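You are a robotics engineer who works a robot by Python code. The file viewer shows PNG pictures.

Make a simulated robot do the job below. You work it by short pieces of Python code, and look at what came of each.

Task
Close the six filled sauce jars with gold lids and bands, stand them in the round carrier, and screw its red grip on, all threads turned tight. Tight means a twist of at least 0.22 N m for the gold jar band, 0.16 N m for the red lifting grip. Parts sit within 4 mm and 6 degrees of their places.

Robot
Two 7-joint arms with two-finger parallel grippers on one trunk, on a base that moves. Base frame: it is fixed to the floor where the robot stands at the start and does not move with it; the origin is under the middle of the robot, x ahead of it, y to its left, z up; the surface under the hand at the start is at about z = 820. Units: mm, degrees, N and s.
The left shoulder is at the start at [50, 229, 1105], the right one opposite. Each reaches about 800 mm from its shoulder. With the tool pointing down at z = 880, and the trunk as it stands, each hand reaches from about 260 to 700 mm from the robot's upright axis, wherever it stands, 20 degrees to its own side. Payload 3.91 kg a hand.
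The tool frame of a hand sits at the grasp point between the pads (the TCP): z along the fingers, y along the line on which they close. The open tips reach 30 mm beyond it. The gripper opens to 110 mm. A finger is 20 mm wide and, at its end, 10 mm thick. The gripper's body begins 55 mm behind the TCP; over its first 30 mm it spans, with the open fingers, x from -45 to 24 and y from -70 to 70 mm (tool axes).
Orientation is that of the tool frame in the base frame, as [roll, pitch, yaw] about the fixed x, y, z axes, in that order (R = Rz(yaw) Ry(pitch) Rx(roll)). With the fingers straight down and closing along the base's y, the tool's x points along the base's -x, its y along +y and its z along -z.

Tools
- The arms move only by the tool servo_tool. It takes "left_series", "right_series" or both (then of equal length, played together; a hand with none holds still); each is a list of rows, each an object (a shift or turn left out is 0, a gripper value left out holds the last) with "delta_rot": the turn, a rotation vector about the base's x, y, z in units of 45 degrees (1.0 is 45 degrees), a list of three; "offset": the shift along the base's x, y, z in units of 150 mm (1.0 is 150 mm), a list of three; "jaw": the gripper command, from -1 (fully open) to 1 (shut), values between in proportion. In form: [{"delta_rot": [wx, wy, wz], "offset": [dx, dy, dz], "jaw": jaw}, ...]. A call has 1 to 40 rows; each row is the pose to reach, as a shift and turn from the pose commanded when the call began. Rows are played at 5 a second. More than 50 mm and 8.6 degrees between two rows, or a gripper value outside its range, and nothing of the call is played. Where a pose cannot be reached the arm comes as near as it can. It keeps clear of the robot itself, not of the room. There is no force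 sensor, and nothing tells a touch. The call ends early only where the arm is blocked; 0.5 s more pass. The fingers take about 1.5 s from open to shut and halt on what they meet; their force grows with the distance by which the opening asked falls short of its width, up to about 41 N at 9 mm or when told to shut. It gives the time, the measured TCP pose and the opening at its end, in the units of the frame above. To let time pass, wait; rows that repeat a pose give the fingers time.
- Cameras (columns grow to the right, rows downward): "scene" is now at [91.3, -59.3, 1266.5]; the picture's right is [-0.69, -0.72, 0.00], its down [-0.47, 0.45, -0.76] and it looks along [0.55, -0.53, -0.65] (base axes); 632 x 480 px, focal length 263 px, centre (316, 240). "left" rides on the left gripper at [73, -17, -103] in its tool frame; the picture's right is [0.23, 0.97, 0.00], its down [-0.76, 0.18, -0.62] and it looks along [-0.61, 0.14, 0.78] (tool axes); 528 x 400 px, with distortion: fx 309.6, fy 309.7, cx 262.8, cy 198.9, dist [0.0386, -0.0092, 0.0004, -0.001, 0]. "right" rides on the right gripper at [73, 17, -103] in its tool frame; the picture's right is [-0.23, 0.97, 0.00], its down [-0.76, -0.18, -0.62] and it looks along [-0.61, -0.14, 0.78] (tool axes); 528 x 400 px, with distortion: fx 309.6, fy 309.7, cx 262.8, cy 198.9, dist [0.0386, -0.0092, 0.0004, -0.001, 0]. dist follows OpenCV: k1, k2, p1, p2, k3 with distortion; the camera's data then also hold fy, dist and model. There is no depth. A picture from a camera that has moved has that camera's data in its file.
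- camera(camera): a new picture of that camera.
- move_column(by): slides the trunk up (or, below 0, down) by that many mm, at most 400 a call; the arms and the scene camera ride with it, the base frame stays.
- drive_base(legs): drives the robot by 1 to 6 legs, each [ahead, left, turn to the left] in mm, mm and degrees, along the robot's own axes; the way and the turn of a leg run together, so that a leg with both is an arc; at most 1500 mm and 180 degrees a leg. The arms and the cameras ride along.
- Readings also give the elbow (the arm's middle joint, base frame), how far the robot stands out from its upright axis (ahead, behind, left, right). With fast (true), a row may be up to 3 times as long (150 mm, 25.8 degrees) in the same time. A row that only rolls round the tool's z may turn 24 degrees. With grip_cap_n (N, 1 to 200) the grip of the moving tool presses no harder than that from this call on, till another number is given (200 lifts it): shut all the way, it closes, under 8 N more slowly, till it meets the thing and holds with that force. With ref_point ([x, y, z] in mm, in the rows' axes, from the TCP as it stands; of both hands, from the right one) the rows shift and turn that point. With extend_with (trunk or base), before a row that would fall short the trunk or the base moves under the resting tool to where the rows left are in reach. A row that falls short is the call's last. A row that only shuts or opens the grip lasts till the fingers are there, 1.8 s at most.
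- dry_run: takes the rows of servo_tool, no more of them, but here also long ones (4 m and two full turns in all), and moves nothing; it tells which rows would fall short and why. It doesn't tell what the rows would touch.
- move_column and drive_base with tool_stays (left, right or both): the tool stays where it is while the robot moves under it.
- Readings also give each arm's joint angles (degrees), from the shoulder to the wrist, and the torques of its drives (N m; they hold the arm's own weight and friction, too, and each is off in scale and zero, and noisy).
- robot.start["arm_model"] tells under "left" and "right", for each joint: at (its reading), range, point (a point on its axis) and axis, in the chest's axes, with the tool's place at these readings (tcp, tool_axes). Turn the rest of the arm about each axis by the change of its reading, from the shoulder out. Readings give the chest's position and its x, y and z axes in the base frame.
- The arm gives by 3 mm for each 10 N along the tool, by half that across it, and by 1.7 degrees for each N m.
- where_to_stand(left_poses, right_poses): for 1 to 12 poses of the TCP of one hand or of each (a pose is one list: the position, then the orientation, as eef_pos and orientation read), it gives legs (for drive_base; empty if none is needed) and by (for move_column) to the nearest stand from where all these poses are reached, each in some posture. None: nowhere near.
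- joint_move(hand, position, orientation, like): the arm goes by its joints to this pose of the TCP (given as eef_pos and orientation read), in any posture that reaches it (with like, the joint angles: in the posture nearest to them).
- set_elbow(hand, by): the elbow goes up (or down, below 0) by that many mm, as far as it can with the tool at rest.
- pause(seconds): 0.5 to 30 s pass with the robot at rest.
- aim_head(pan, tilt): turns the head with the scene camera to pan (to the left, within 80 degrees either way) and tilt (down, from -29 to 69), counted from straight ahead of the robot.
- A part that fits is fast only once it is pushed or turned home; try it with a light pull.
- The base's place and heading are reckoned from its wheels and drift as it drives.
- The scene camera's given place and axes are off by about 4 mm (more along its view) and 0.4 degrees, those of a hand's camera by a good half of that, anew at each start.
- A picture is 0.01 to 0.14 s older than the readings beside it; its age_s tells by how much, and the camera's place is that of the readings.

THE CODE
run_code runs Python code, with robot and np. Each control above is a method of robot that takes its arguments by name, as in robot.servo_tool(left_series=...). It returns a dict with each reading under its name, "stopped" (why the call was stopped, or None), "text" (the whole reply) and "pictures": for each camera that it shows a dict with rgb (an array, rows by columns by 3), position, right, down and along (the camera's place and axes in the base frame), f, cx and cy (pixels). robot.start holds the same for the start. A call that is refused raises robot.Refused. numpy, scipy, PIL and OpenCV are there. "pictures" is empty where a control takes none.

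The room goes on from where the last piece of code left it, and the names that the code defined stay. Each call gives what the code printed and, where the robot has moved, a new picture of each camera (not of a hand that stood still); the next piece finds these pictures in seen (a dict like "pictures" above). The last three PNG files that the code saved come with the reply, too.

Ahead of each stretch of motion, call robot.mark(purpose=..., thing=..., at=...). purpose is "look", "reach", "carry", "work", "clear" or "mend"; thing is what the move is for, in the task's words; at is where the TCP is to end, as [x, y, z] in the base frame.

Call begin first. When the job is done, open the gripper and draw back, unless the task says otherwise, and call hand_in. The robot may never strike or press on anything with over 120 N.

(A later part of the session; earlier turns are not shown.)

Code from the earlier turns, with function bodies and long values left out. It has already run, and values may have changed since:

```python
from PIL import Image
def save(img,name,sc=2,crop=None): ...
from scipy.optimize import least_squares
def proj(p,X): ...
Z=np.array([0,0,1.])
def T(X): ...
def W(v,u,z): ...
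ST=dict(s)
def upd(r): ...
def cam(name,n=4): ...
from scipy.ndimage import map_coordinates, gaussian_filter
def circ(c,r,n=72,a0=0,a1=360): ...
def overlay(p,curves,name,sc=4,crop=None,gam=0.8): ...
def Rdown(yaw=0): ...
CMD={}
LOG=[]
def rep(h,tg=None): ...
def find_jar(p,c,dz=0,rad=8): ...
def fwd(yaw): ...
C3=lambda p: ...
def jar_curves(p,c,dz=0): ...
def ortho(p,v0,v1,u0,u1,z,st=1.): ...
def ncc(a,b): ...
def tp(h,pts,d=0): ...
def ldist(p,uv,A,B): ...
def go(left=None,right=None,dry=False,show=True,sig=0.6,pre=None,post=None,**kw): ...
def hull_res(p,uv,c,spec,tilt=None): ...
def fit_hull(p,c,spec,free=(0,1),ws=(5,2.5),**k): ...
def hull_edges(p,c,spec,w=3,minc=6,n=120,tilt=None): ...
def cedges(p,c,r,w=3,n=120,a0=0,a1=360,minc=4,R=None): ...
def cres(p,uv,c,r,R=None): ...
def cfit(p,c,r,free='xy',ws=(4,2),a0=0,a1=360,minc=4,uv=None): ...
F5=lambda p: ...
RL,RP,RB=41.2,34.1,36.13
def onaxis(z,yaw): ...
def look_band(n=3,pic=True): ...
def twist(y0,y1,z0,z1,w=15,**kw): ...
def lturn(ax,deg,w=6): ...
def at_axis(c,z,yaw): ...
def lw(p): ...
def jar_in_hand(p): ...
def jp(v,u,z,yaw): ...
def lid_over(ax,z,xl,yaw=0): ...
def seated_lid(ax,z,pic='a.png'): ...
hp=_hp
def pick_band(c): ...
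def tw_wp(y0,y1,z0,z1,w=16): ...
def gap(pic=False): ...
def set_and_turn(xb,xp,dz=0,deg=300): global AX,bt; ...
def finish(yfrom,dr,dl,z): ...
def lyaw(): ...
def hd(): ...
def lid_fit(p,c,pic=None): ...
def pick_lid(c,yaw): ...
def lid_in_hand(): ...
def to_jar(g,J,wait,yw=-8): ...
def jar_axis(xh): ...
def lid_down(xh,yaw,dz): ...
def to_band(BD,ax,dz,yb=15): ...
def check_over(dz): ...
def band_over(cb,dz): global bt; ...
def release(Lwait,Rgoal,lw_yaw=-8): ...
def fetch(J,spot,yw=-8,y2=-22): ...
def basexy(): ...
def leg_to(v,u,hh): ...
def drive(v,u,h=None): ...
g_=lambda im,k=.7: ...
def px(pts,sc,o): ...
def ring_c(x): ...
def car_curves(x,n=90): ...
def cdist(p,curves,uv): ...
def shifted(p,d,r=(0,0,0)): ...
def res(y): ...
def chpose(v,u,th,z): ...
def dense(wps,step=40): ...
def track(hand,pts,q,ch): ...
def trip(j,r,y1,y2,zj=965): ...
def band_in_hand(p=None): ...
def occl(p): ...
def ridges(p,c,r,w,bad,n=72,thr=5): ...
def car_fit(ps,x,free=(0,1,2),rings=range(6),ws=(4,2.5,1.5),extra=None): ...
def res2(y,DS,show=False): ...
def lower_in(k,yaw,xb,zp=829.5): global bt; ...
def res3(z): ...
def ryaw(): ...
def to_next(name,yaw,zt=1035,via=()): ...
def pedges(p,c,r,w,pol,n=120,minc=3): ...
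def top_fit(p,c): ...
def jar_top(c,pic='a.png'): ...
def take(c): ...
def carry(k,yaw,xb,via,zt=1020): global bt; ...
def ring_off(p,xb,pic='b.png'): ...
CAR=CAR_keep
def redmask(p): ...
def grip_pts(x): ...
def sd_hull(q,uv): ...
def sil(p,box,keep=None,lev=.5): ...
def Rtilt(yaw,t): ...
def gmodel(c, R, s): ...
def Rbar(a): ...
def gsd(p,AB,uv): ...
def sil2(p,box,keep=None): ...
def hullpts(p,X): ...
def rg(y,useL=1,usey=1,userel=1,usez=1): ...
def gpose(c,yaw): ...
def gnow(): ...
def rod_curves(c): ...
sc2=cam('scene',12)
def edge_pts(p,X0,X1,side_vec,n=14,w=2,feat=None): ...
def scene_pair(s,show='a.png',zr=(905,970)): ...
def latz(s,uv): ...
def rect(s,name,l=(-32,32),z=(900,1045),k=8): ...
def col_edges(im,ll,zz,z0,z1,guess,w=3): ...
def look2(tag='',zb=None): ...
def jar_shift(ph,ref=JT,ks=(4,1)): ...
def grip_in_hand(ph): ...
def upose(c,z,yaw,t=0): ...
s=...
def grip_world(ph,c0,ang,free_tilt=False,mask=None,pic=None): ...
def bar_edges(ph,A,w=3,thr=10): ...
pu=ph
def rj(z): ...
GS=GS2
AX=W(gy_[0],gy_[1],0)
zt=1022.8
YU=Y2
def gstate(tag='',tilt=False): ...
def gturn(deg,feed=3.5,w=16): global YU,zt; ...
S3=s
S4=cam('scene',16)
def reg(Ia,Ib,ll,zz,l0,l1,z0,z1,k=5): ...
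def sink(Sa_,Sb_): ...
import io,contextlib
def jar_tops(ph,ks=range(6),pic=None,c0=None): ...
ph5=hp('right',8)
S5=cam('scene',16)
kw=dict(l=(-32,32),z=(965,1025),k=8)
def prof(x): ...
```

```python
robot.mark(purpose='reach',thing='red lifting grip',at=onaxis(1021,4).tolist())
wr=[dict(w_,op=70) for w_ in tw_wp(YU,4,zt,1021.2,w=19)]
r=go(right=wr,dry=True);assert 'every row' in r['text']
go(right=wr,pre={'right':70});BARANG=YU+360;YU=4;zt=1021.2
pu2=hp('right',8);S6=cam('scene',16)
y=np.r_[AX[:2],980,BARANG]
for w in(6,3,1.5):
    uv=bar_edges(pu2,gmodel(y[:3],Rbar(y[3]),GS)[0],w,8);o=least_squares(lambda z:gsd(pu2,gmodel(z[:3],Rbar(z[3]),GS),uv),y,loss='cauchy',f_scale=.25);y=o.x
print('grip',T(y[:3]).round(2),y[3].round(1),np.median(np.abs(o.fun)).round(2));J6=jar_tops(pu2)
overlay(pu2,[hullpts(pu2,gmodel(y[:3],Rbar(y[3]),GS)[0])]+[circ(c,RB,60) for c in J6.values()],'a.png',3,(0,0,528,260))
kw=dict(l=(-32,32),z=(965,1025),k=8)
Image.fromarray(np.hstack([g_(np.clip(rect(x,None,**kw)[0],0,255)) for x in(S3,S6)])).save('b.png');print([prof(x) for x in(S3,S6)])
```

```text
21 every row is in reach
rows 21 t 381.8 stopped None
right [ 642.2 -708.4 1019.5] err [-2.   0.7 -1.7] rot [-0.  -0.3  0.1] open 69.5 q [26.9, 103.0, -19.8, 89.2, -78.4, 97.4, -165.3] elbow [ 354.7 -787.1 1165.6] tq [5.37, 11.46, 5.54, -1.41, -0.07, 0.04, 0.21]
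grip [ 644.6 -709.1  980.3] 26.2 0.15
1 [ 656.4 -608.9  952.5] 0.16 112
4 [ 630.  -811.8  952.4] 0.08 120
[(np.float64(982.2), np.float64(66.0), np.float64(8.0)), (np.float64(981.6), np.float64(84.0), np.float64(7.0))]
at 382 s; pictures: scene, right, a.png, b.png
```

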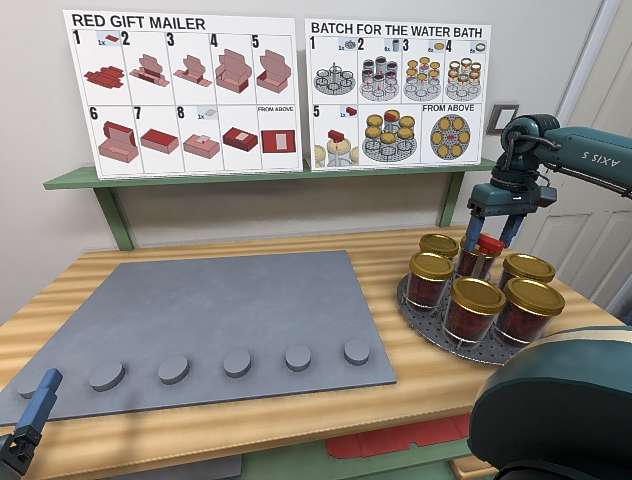

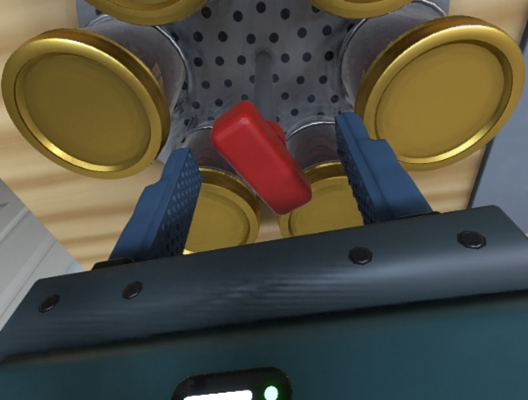

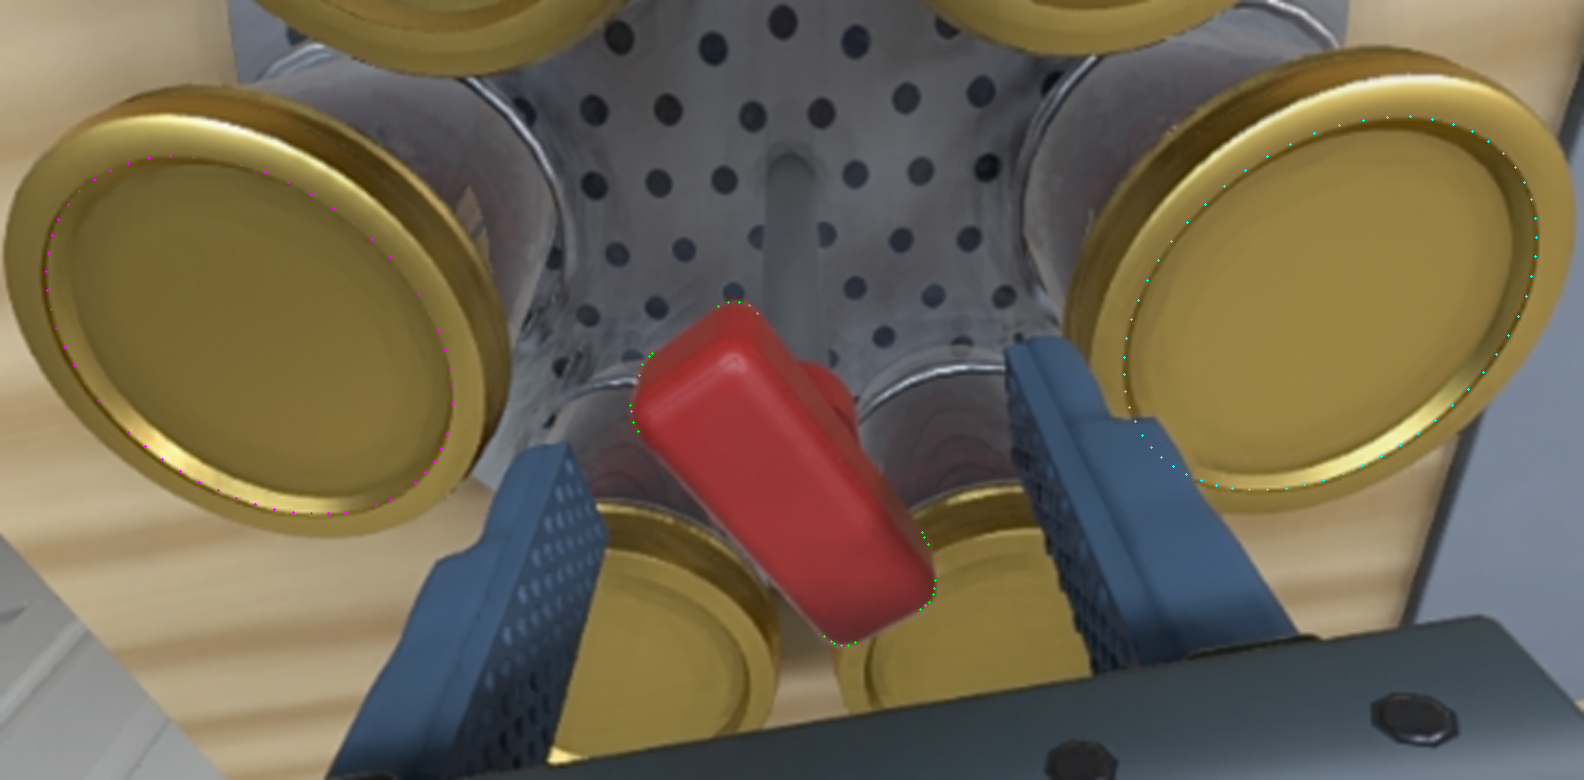

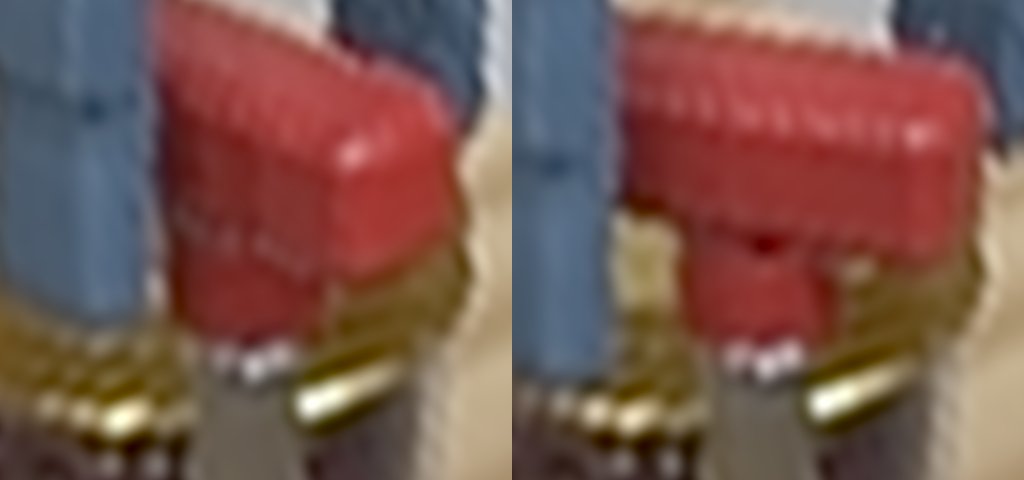

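```python
AX=W(644.4,-709.1,0)
robot.mark(purpose='work',thing='red lifting grip',at=onaxis(zt-1.2,YU).tolist())
r=upd(robot.servo_tool(right_series=[{'jaw':1}],grip_cap_n=12));LOG.append(r);rep('right',CMD['right'])
S7=cam('scene',16);sink(S3,S7);y=gstate();print([prof(x) for x in(S3,S7)])
```

```text
right [ 642.1 -708.2 1019.5] err [-2.1  1.  -1.7] rot [ 0.3 -0.4  0.3] open 21.6 q [27.0, 103.0, -19.9, 89.1, -78.3, 97.4, -165.6] elbow [ 354.7 -787.1 1165.6] tq [5.25, 12.85, 5.04, -2.26, -0.51, 0.23, 0.13]
static F band [0.06 0.23] near jar [0.18 0.27] right jar [0.08 0.2 ] bar end [ 0.54 -1.67]
grip [ 644.7 -710.1  980.6] lag -2.6 res 0.25 jars [(1, [657.2, -609.6, 952.8], 0.19, 119), (4, [629.5, -812.0, 953.0], 0.09, 120)]
above jar tops 27.66 opening 21.6 j7 -165.6 tq7 0.13
[(np.float64(982.2), np.float64(66.0), np.float64(8.0)), (np.float64(981.4), np.float64(54.0), np.float64(9.0))]
at 386 s; pictures: scene, right, a.png, b.png
```

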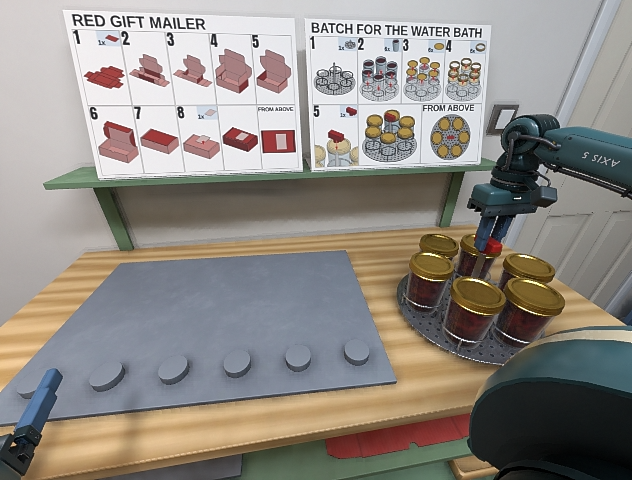

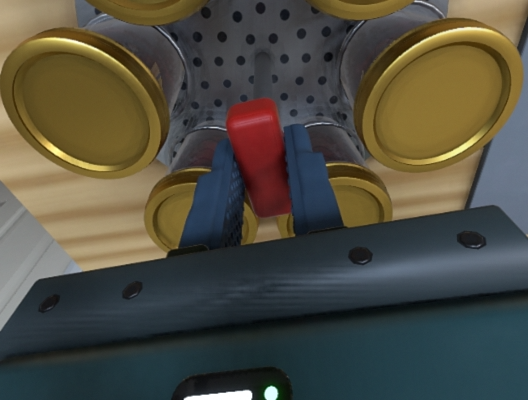

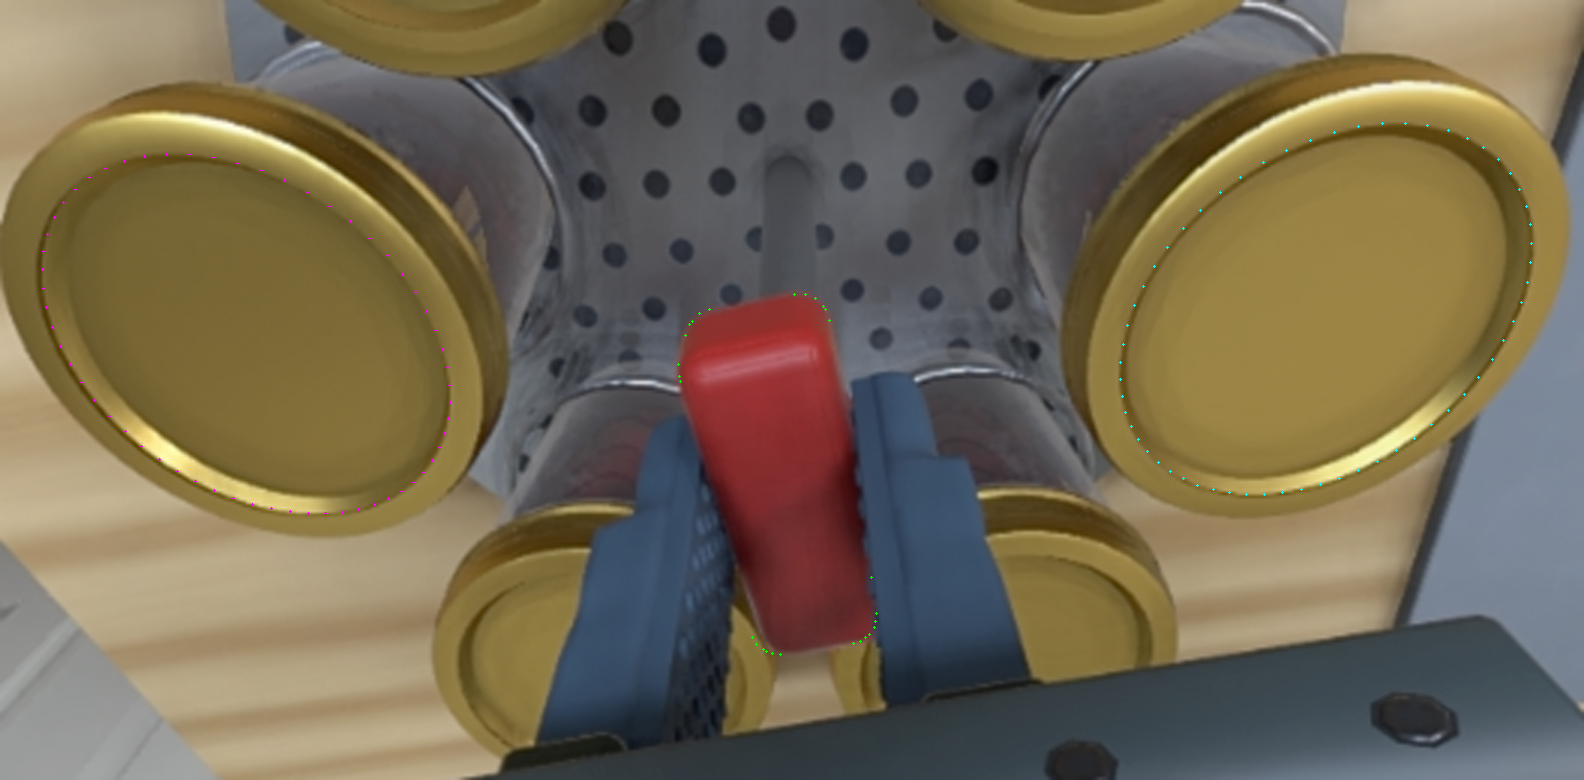

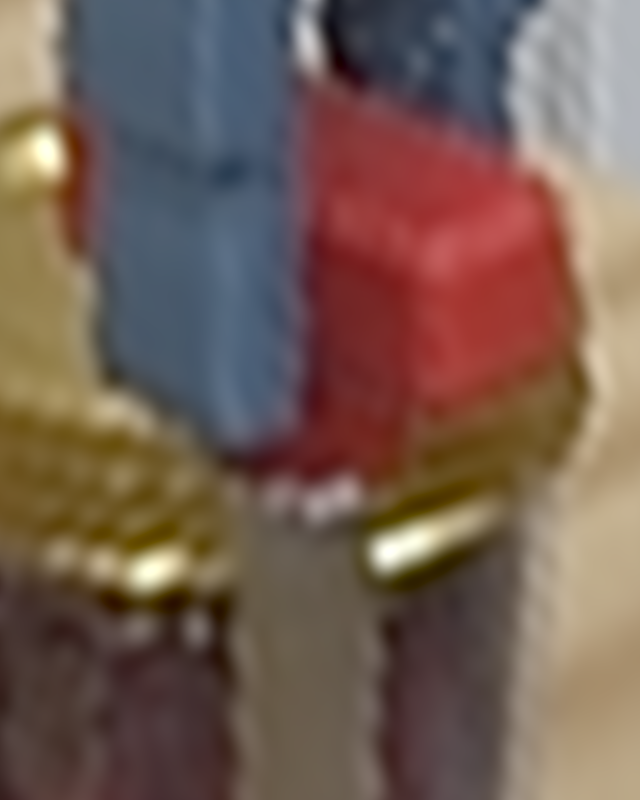

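```python
TOT=442
def gturn(deg,feed=1.25,w=18,cap=None):
    global YU,zt,TOT
    z1=zt-feed*deg/360;go(right=tw_wp(YU,YU-deg,zt,z1,w=w),**({'grip_cap_n':cap} if cap else {}));YU-=deg;zt=z1;TOT+=deg;print('total turn',TOT);return gstate()
y=gturn(298,cap=9)
```

```text
rows 20 t 390.2 stopped None
right [ 641.6 -708.3 1020.5] err [-2.8  0.8  0.3] rot [ 0.3 -0.3 -0.1] open 21.4 q [1.3, 129.6, -27.1, 89.1, -47.0, 71.2, 119.4] elbow [ 354.9 -722.9 1293.8] tq [5.42, 12.12, 3.86, -3.91, -0.15, 0.09, 0.25]
total turn 740
grip [ 644.7 -708.6  979.5] lag 0.3 res 0.21 jars [(2, [561.1, -648.7, 953.1], 0.19, 120), (5, [725.6, -769.6, 953.4], 0.11, 120)]
above jar tops 26.26 opening 21.4 j7 119.4 tq7 0.25
at 390 s; pictures: scene, right, a.png, b.png
```

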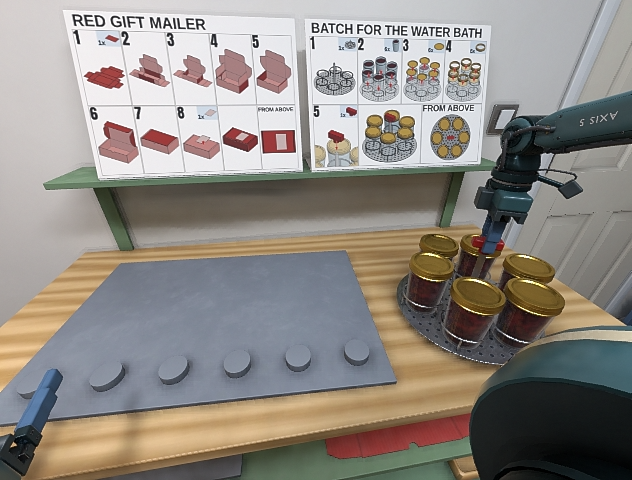

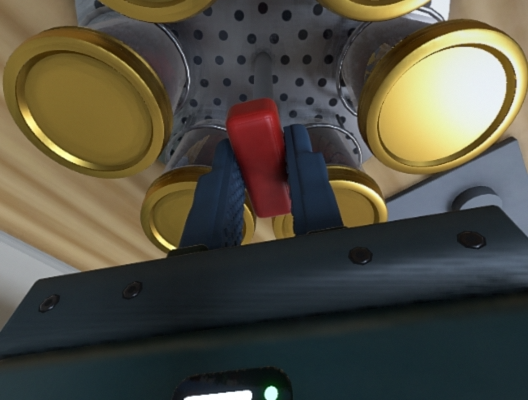

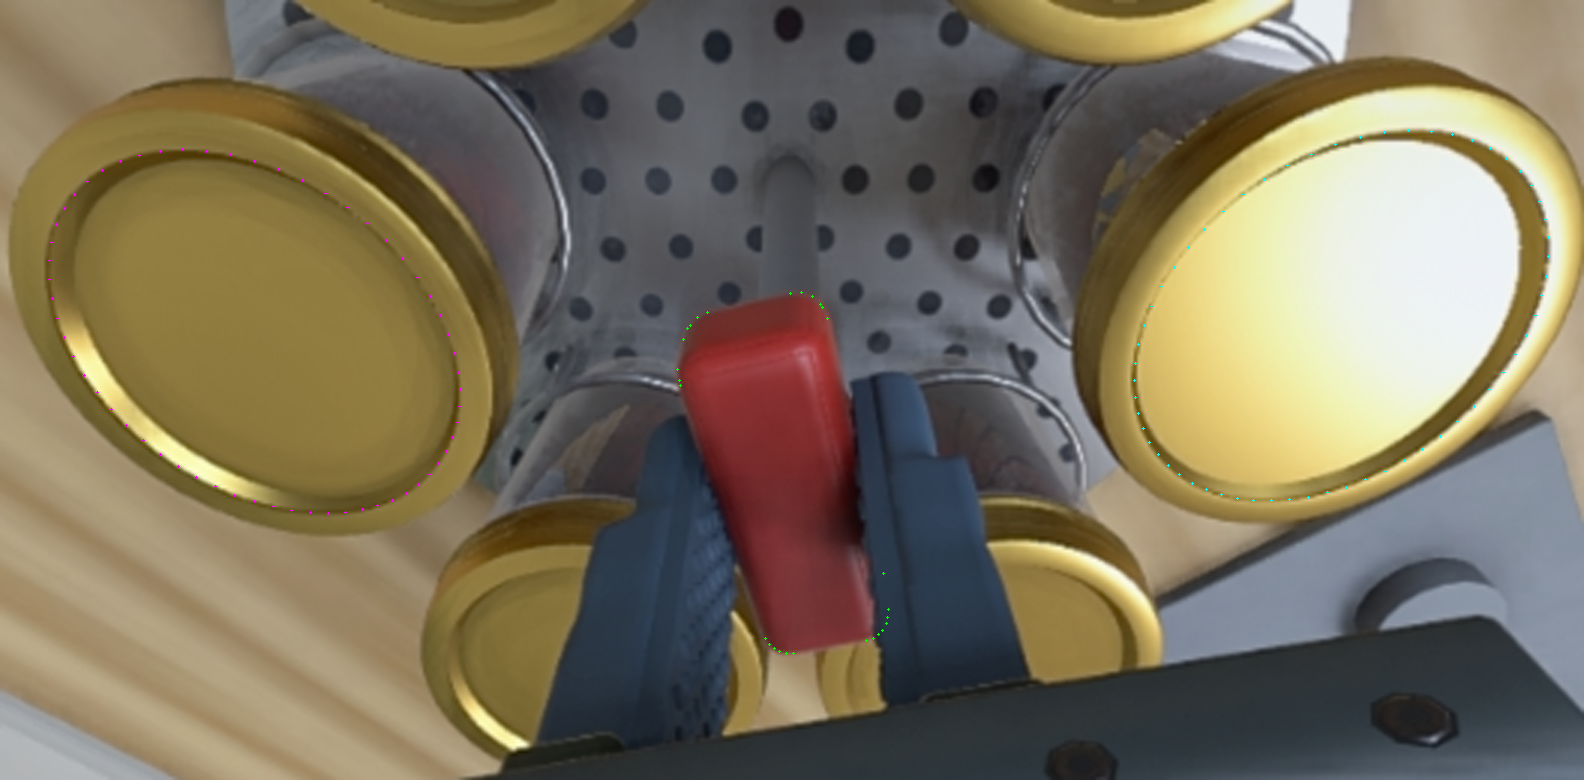

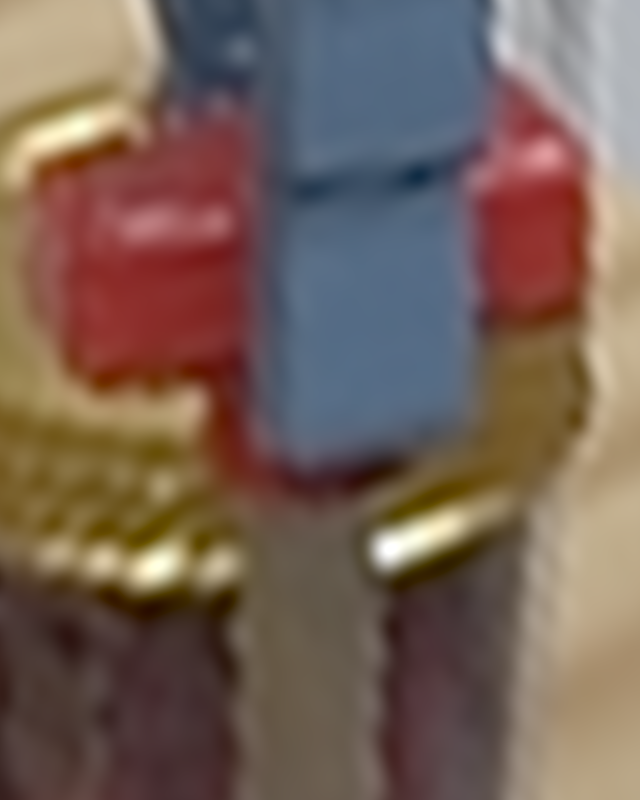

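```python
y=gturn(44,w=14)
```

```text
rows 6 t 391.6 stopped None
right [ 641.6 -708.3 1020.4] err [-2.8  0.8  0.4] rot [-0.  -0.5  0. ] open 21.6 q [-4.6, 137.1, -31.6, 89.4, -35.9, 65.1, 156.3] elbow [ 361.1 -689.2 1321.1] tq [5.79, 11.26, 3.12, -4.69, -0.01, 0.18, 0.26]
total turn 784
grip [ 645.1 -709.8  979.3] lag -2.4 res 0.23 jars [(4, [629.3, -811.5, 953.0], 0.08, 73)]
above jar tops 26.21 opening 21.6 j7 156.3 tq7 0.26
at 392 s; pictures: scene, right, a.png, b.png
```

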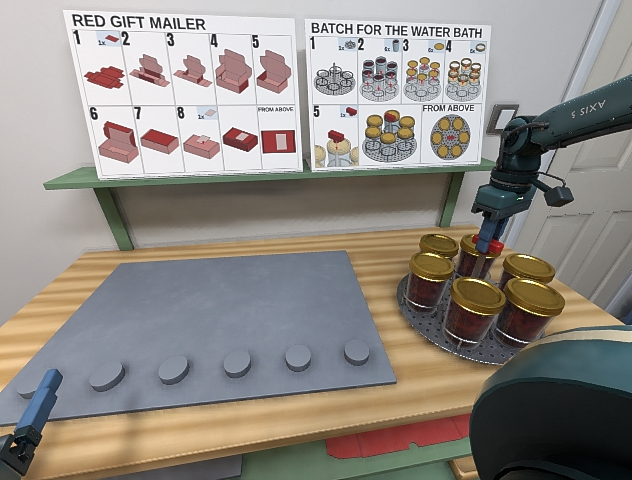

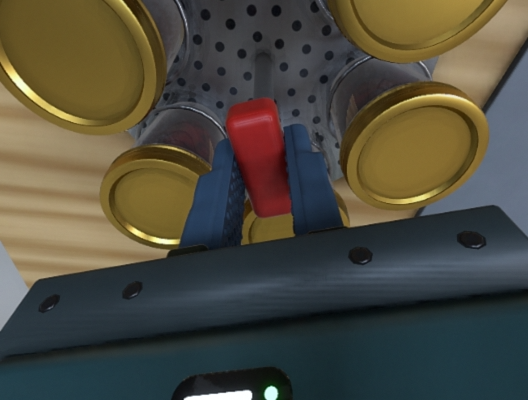

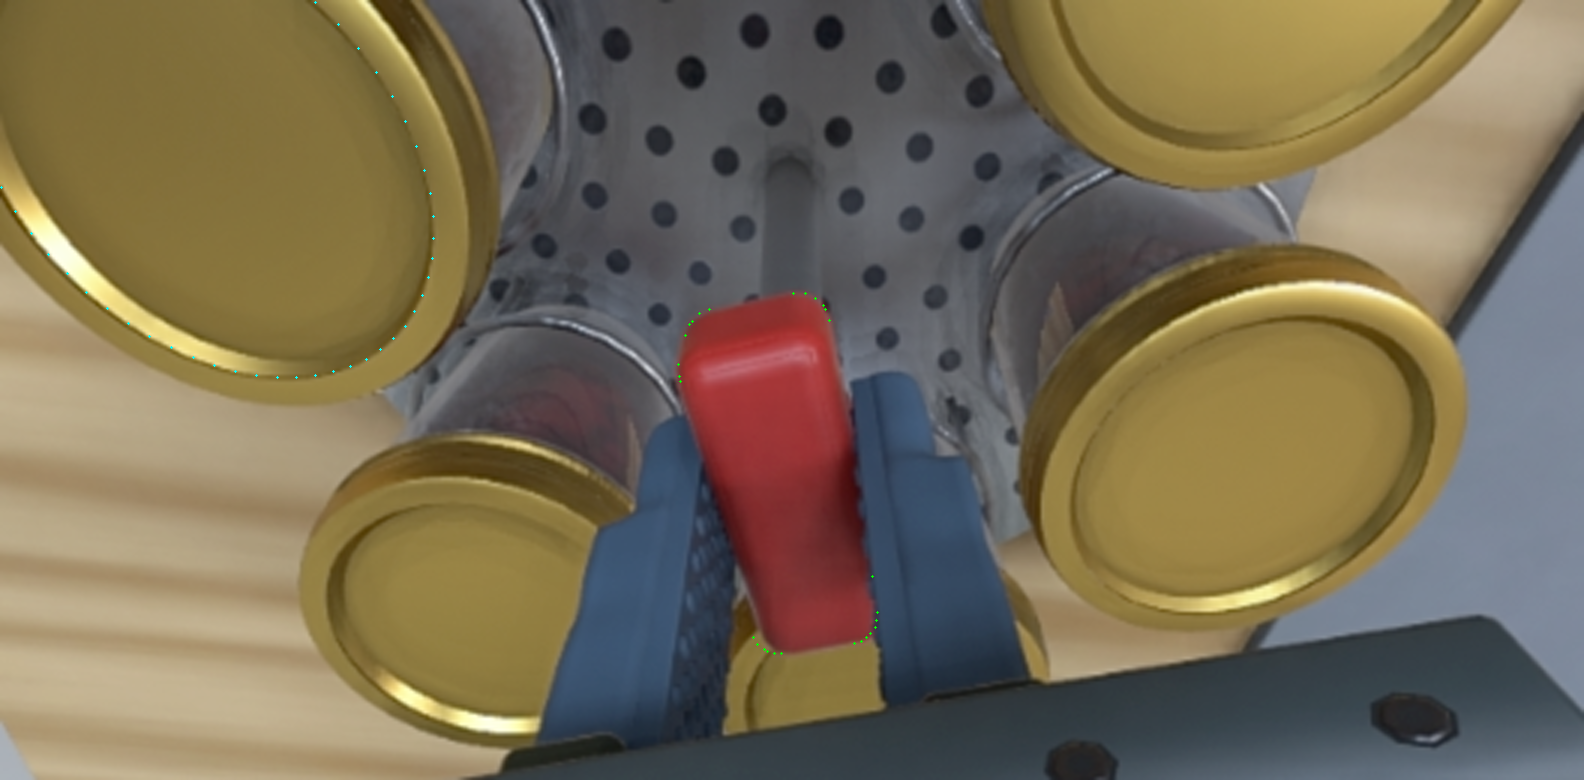

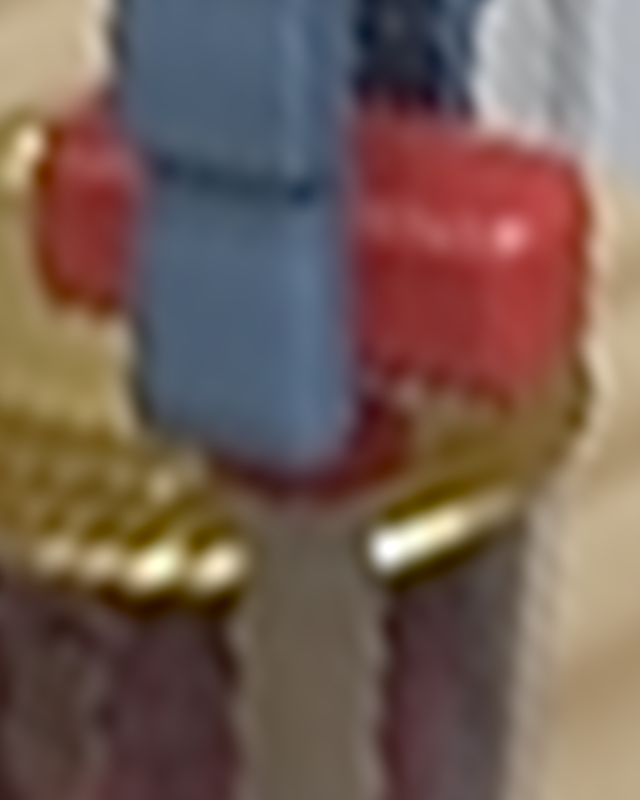

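```python
robot.mark(purpose='reach',thing='red lifting grip',at=onaxis(1020,4).tolist())
wr=[dict(w_,op=70) for w_ in tw_wp(YU,4,zt,1020.2,w=19)]
r=go(right=wr,dry=True);assert 'every row' in r['text']
go(right=wr,pre={'right':70},post={'right':0},grip_cap_n=9);TOT+=YU+360-4;YU=4;zt=1020.2
y=gstate()
robot.mark(purpose='work',thing='red lifting grip',at=onaxis(zt-.6,YU).tolist())
def loose(): return ST['right_joint torques'][6]<0.36 and ST['right_opening']<22.3
while loose() and YU>-300:
    y=gturn(44,w=16)
```

```text
22 every row is in reach
rows 22 t 401.1 stopped None
right [ 641.5 -708.3 1020.2] err [-2.9  0.8  0. ] rot [-0.   0.  -0.1] open 21.6 q [26.9, 102.6, -19.7, 89.2, -78.7, 97.8, -165.1] elbow [ 358.3 -785.8 1165.5] tq [4.98, 11.78, 5.57, -1.38, -0.11, 0.12, 0.2]
grip [ 645.  -709.9  979.8] lag -2.3 res 0.21 jars [(1, [657.2, -609.5, 953.9], 0.13, 120), (4, [630.8, -811.9, 952.8], 0.11, 119)]
above jar tops 26.43 opening 21.6 j7 -165.1 tq7 0.2
rows 5 t 402.6 stopped None
right [ 641.5 -708.2 1020. ] err [-2.9  0.9 -0. ] rot [ 0.1  0.  -0.2] open 21.9 q [24.1, 104.5, -19.0, 89.2, -76.8, 95.7, -121.3] elbow [ 352.3 -784.  1175.2] tq [4.54, 12.63, 5.69, -1.71, -0.08, -0.07, 0.26]
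total turn 846
grip [ 644.  -710.3  979.9] lag -3.2 res 0.34 jars [(3, [547.9, -750.8, 952.6], 0.06, 77)]
above jar tops 27.33 opening 21.9 j7 -121.3 tq7 0.26
rows 5 t 403.9 stopped None
right [ 641.9 -707.  1018.7] err [-2.5  2.1 -1.2] rot [-0.1  0.   0.1] open 21.9 q [21.0, 107.0, -18.8, 89.2, -74.2, 93.1, -78.4] elbow [ 351.4 -784.5 1187.2] tq [4.78, 12.89, 5.37, -2.92, -0.49, 0.14, 0.2]
total turn 890
grip [ 643.2 -709.6  980. ] lag -3.2 res 0.3 jars [(2, [561.5, -649.2, 954.2], 0.05, 61)]
above jar tops 25.79 opening 21.9 j7 -78.4 tq7 0.2
rows 5 t 405.1 stopped None
right [ 641.9 -707.1 1018.5] err [-2.5  2.  -1.2] rot [-0.1 -0.   0. ] open 21.8 q [17.4, 110.2, -19.0, 89.2, -70.8, 89.8, -35.4] elbow [ 350.1 -776.3 1205.8] tq [5.29, 12.97, 4.68, -3.18, -0.58, 0.18, 0.28]
total turn 934
grip [ 643.4 -708.5  980.4] lag -3.2 res 0.32 jars [(5, [724.1, -770.9, 953.2], 0.1, 90)]
above jar tops 27.21 opening 21.8 j7 -35.4 tq7 0.28
rows 5 t 406.4 stopped None
right [ 642.  -707.2 1018.3] err [-2.4  1.9 -1.3] rot [ 0.  -0.   0.1] open 21.5 q [14.4, 113.4, -19.7, 89.1, -67.2, 86.6, 7.4] elbow [ 349.4 -770.  1219.2] tq [5.18, 13.15, 4.89, -3.47, -0.45, 0.1, 0.26]
total turn 978
grip [ 644.  -708.   980.2] lag -2.9 res 0.33 jars [(1, [657.4, -609.1, 953.9], 0.11, 120), (4, [629.0, -810.9, 955.0], 0.08, 119)]
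above jar tops 25.75 opening 21.5 j7 7.4 tq7 0.26
rows 5 t 407.7 stopped None
right [ 642.  -707.2 1018.2] err [-2.4  1.9 -1.2] rot [-0.  -0.1 -0. ] open 21.5 q [10.3, 118.1, -21.4, 89.1, -61.8, 81.7, 49.2] elbow [ 347.8 -756.8 1241.8] tq [4.23, 12.32, 5.13, -3.03, -0.04, 0.17, 0.23]
total turn 1022
grip [ 644.  -708.8  979.7] lag 0.1 res 0.18 jars [(0, [736.7, -669.9, 954.8], 0.04, 75)]
above jar tops 24.94 opening 21.5 j7 49.2 tq7 0.23
rows 5 t 409.1 stopped None
right [ 642.4 -709.2 1018. ] err [-2.  -0.1 -1.3] rot [0.3 0.1 0.2] open 21.5 q [5.6, 123.8, -23.9, 88.9, -54.7, 76.5, 89.3] elbow [ 351.1 -743.9 1265.4] tq [5.6, 13.1, 4.65, -3.51, 0.03, 0.02, 0.4]
total turn 1066
grip [ 644.3 -708.6  979.2] lag 1.1 res 0.22 jars [(3, [547.8, -749.2, 954.4], 0.04, 61)]
above jar tops 24.82 opening 21.5 j7 89.3 tq7 0.4
at 409 s; pictures: scene, right, a.png, b.png
```

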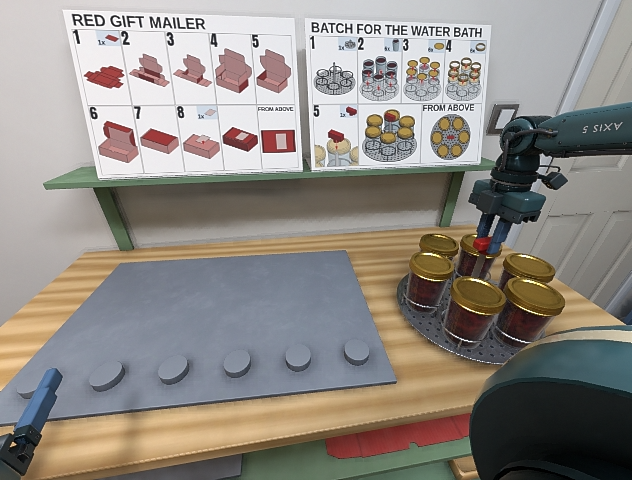

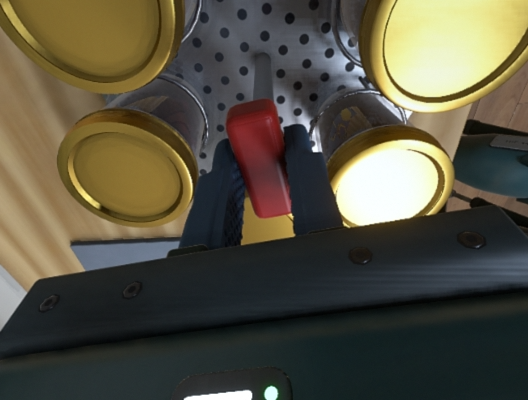

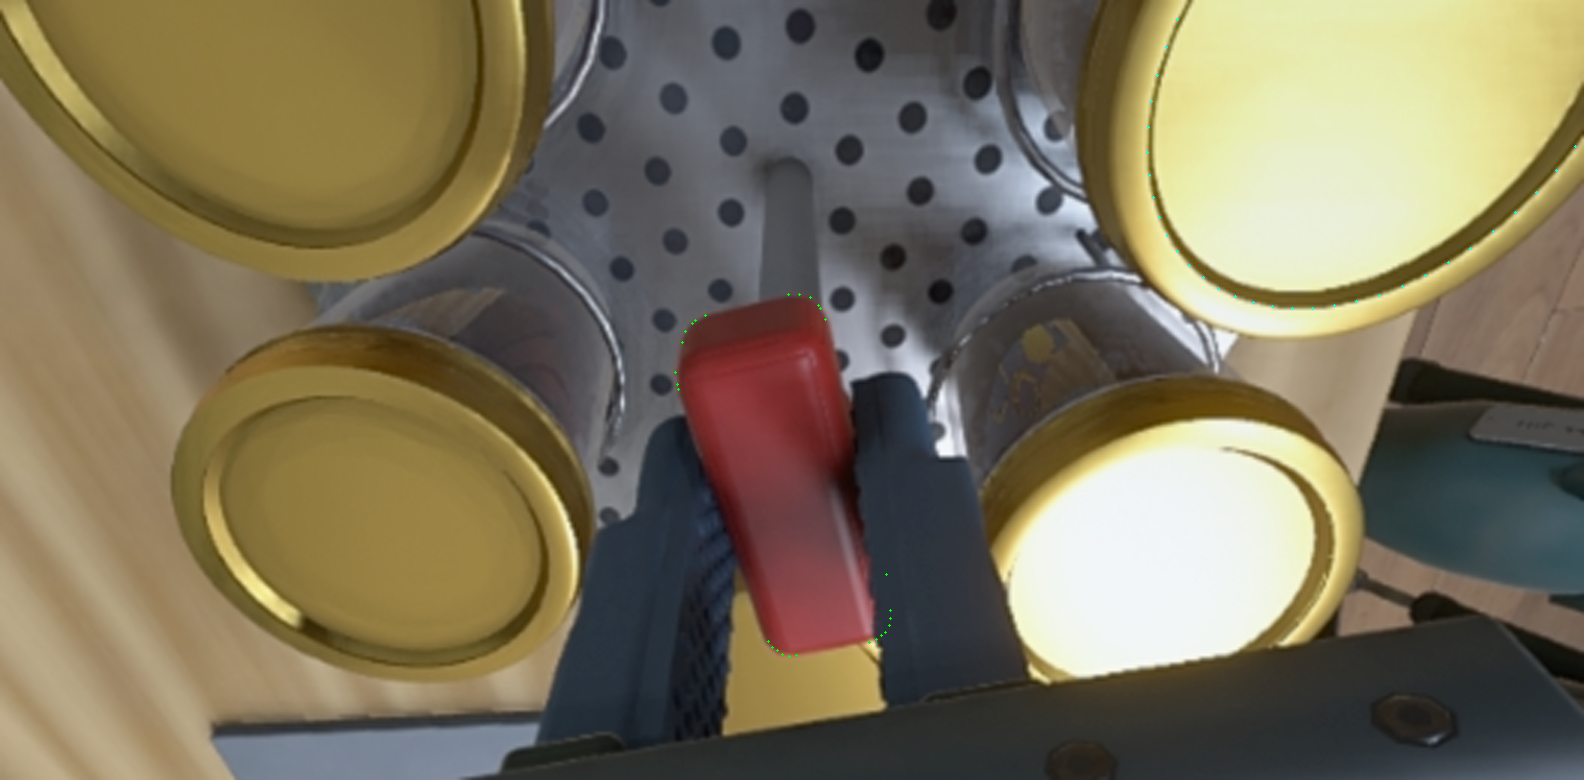

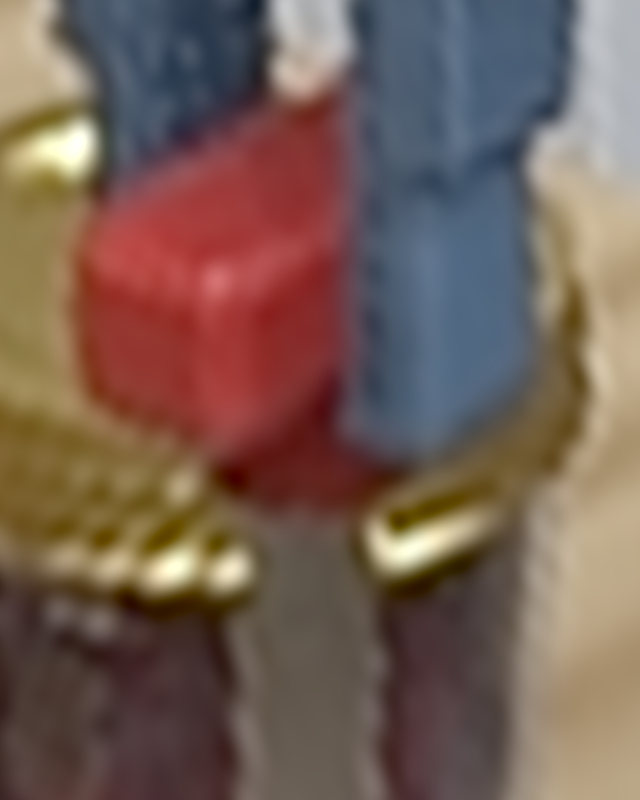

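```python
y=gturn(8,w=4,cap=22)
```

```text
rows 4 t 410.0 stopped None
right [ 642.4 -709.2 1018. ] err [-2.  -0.1 -1.3] rot [ 0.3 -0.1  0.6] open 21.1 q [4.8, 124.9, -24.5, 89.0, -53.2, 75.4, 96.1] elbow [ 351.7 -739.  1271.3] tq [4.38, 12.47, 4.19, -3.71, 0.11, 0.1, 0.54]
total turn 1074
grip [ 644.3 -708.6  979.2] lag 1.1 res 0.2 jars [(5, [724.9, -770.3, 953.4], 0.11, 64)]
above jar tops 25.72 opening 21.1 j7 96.1 tq7 0.54
at 410 s; pictures: scene, right, a.png, b.png
```

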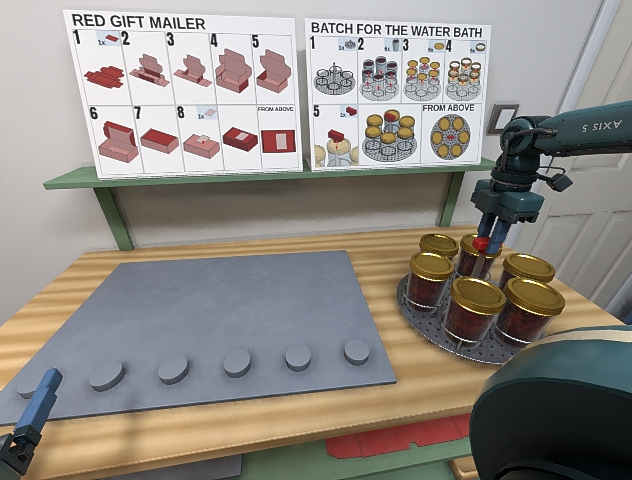

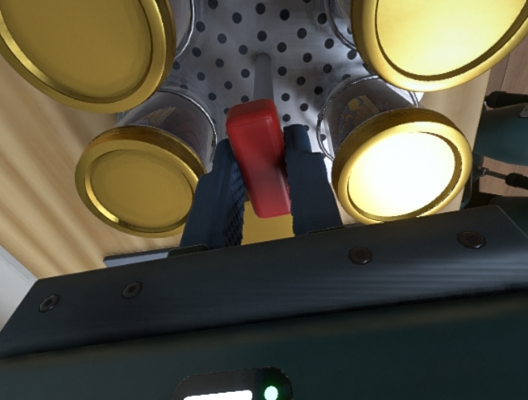

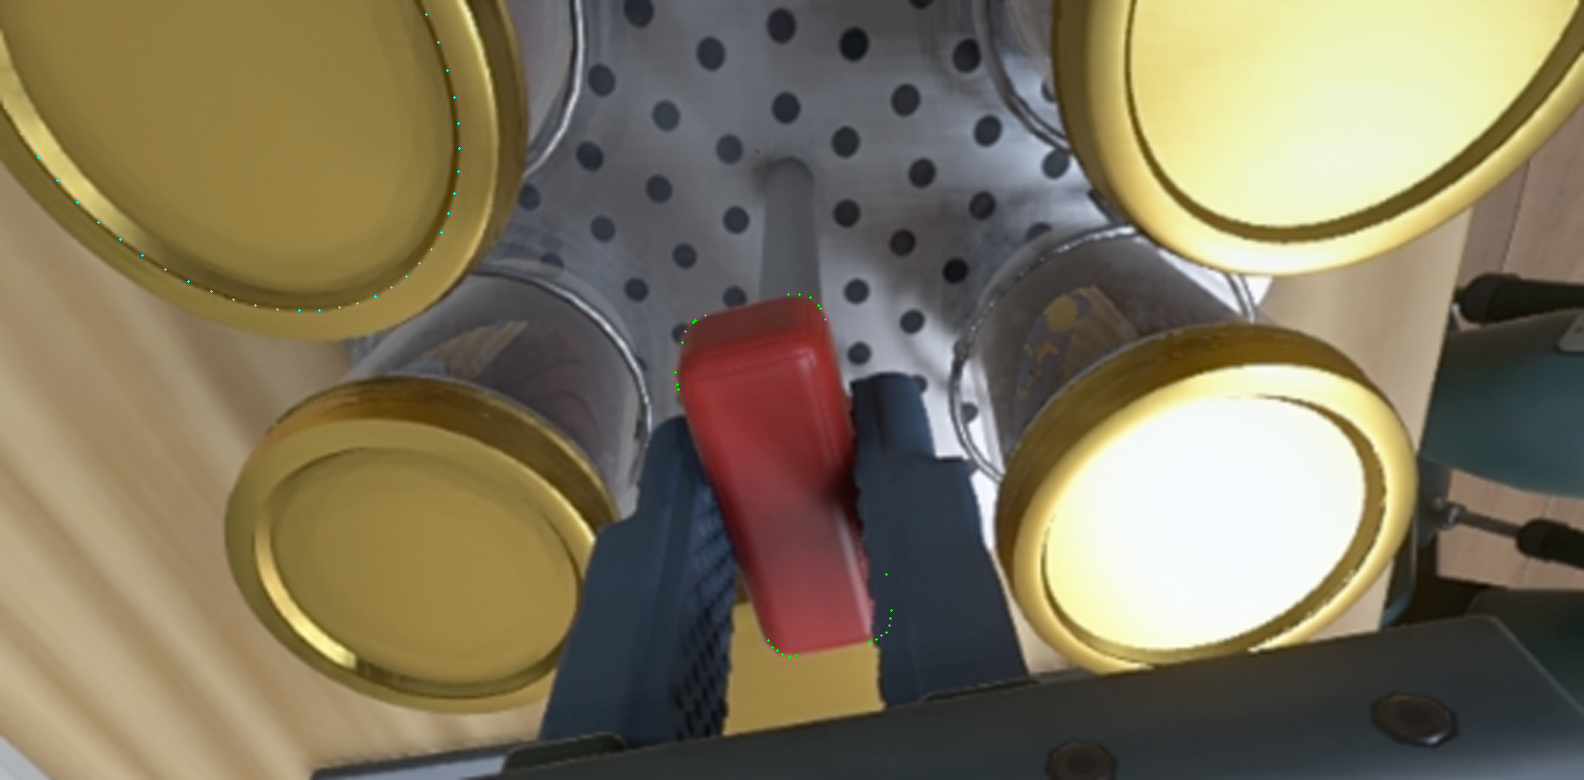

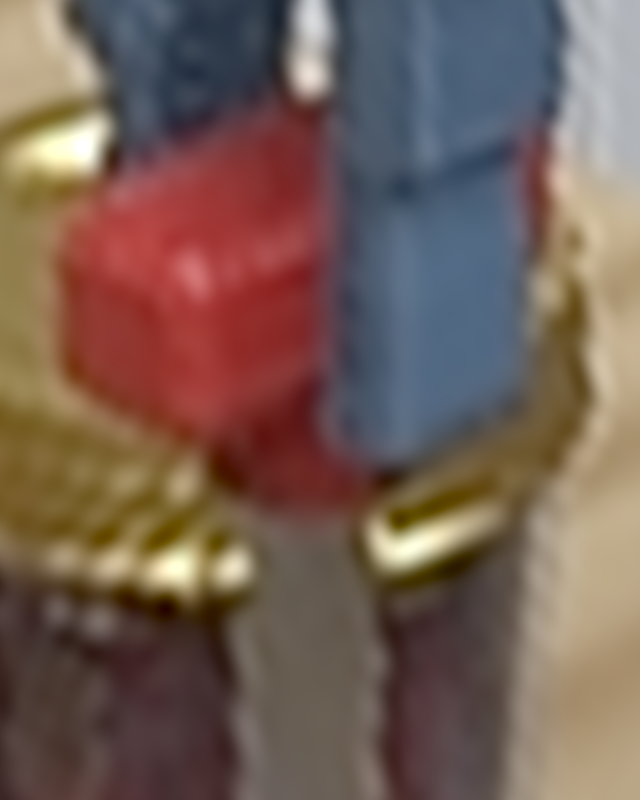

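```python
p0=CMD['right'][0];end=W(500,-620,1115)
wr=[dict(p=p0+Z*45,v=22,op=70),dict(p=p0+W(-40,25,85),R=Rdown(YU+15),v=34,op=110),dict(p=end,R=Rdown(YU+45),v=34)]
r=go(right=wr,dry=True);assert 'every row' in r['text']
robot.mark(purpose='clear',thing='red lifting grip',at=end.tolist())
go(right=wr,pre={'right':50},grip_cap_n=200)
SF=cam('scene',16)
save(g_(SF['rgb']),'a.png',7,(385,215,580,375))
kw=dict(l=(-32,32),z=(960,1025),k=8)
Image.fromarray(np.hstack([g_(np.clip(rect(x,None,**kw)[0],0,255)) for x in(S6,SF)])).save('b.png');print([prof(x) for x in(S3,S6,SF)])
sink(S3,SF);save(g_(SF['rgb']),'a.png',7,(385,215,580,375));print(ST['left_opening'],ST['right_opening'])
```

```text
10 every row is in reach
rows 10 t 413.1 stopped None
right [ 497.6 -619.4 1114.6] err [-2.4  0.6 -0.4] rot [0.1 0.2 0.1] open 110.0 q [37.9, 132.4, -21.8, 118.4, -50.2, 93.5, 74.5] elbow [ 234.6 -762.  1274.5] tq [1.77, 7.81, 3.98, -3.77, -0.23, -0.02, 0.21]
[(np.float64(982.2), np.float64(66.0), np.float64(8.0)), (np.float64(981.6), np.float64(84.0), np.float64(7.0)), (np.float64(978.9), np.float64(86.0), np.float64(12.0))]
static F band [0.05 0.53] near jar [0.14 0.31] right jar [0.05 0.29] bar end [ 4.08 -2.17]
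91.5 110.0
at 413 s; pictures: scene, right, left, b.png, a.png
```

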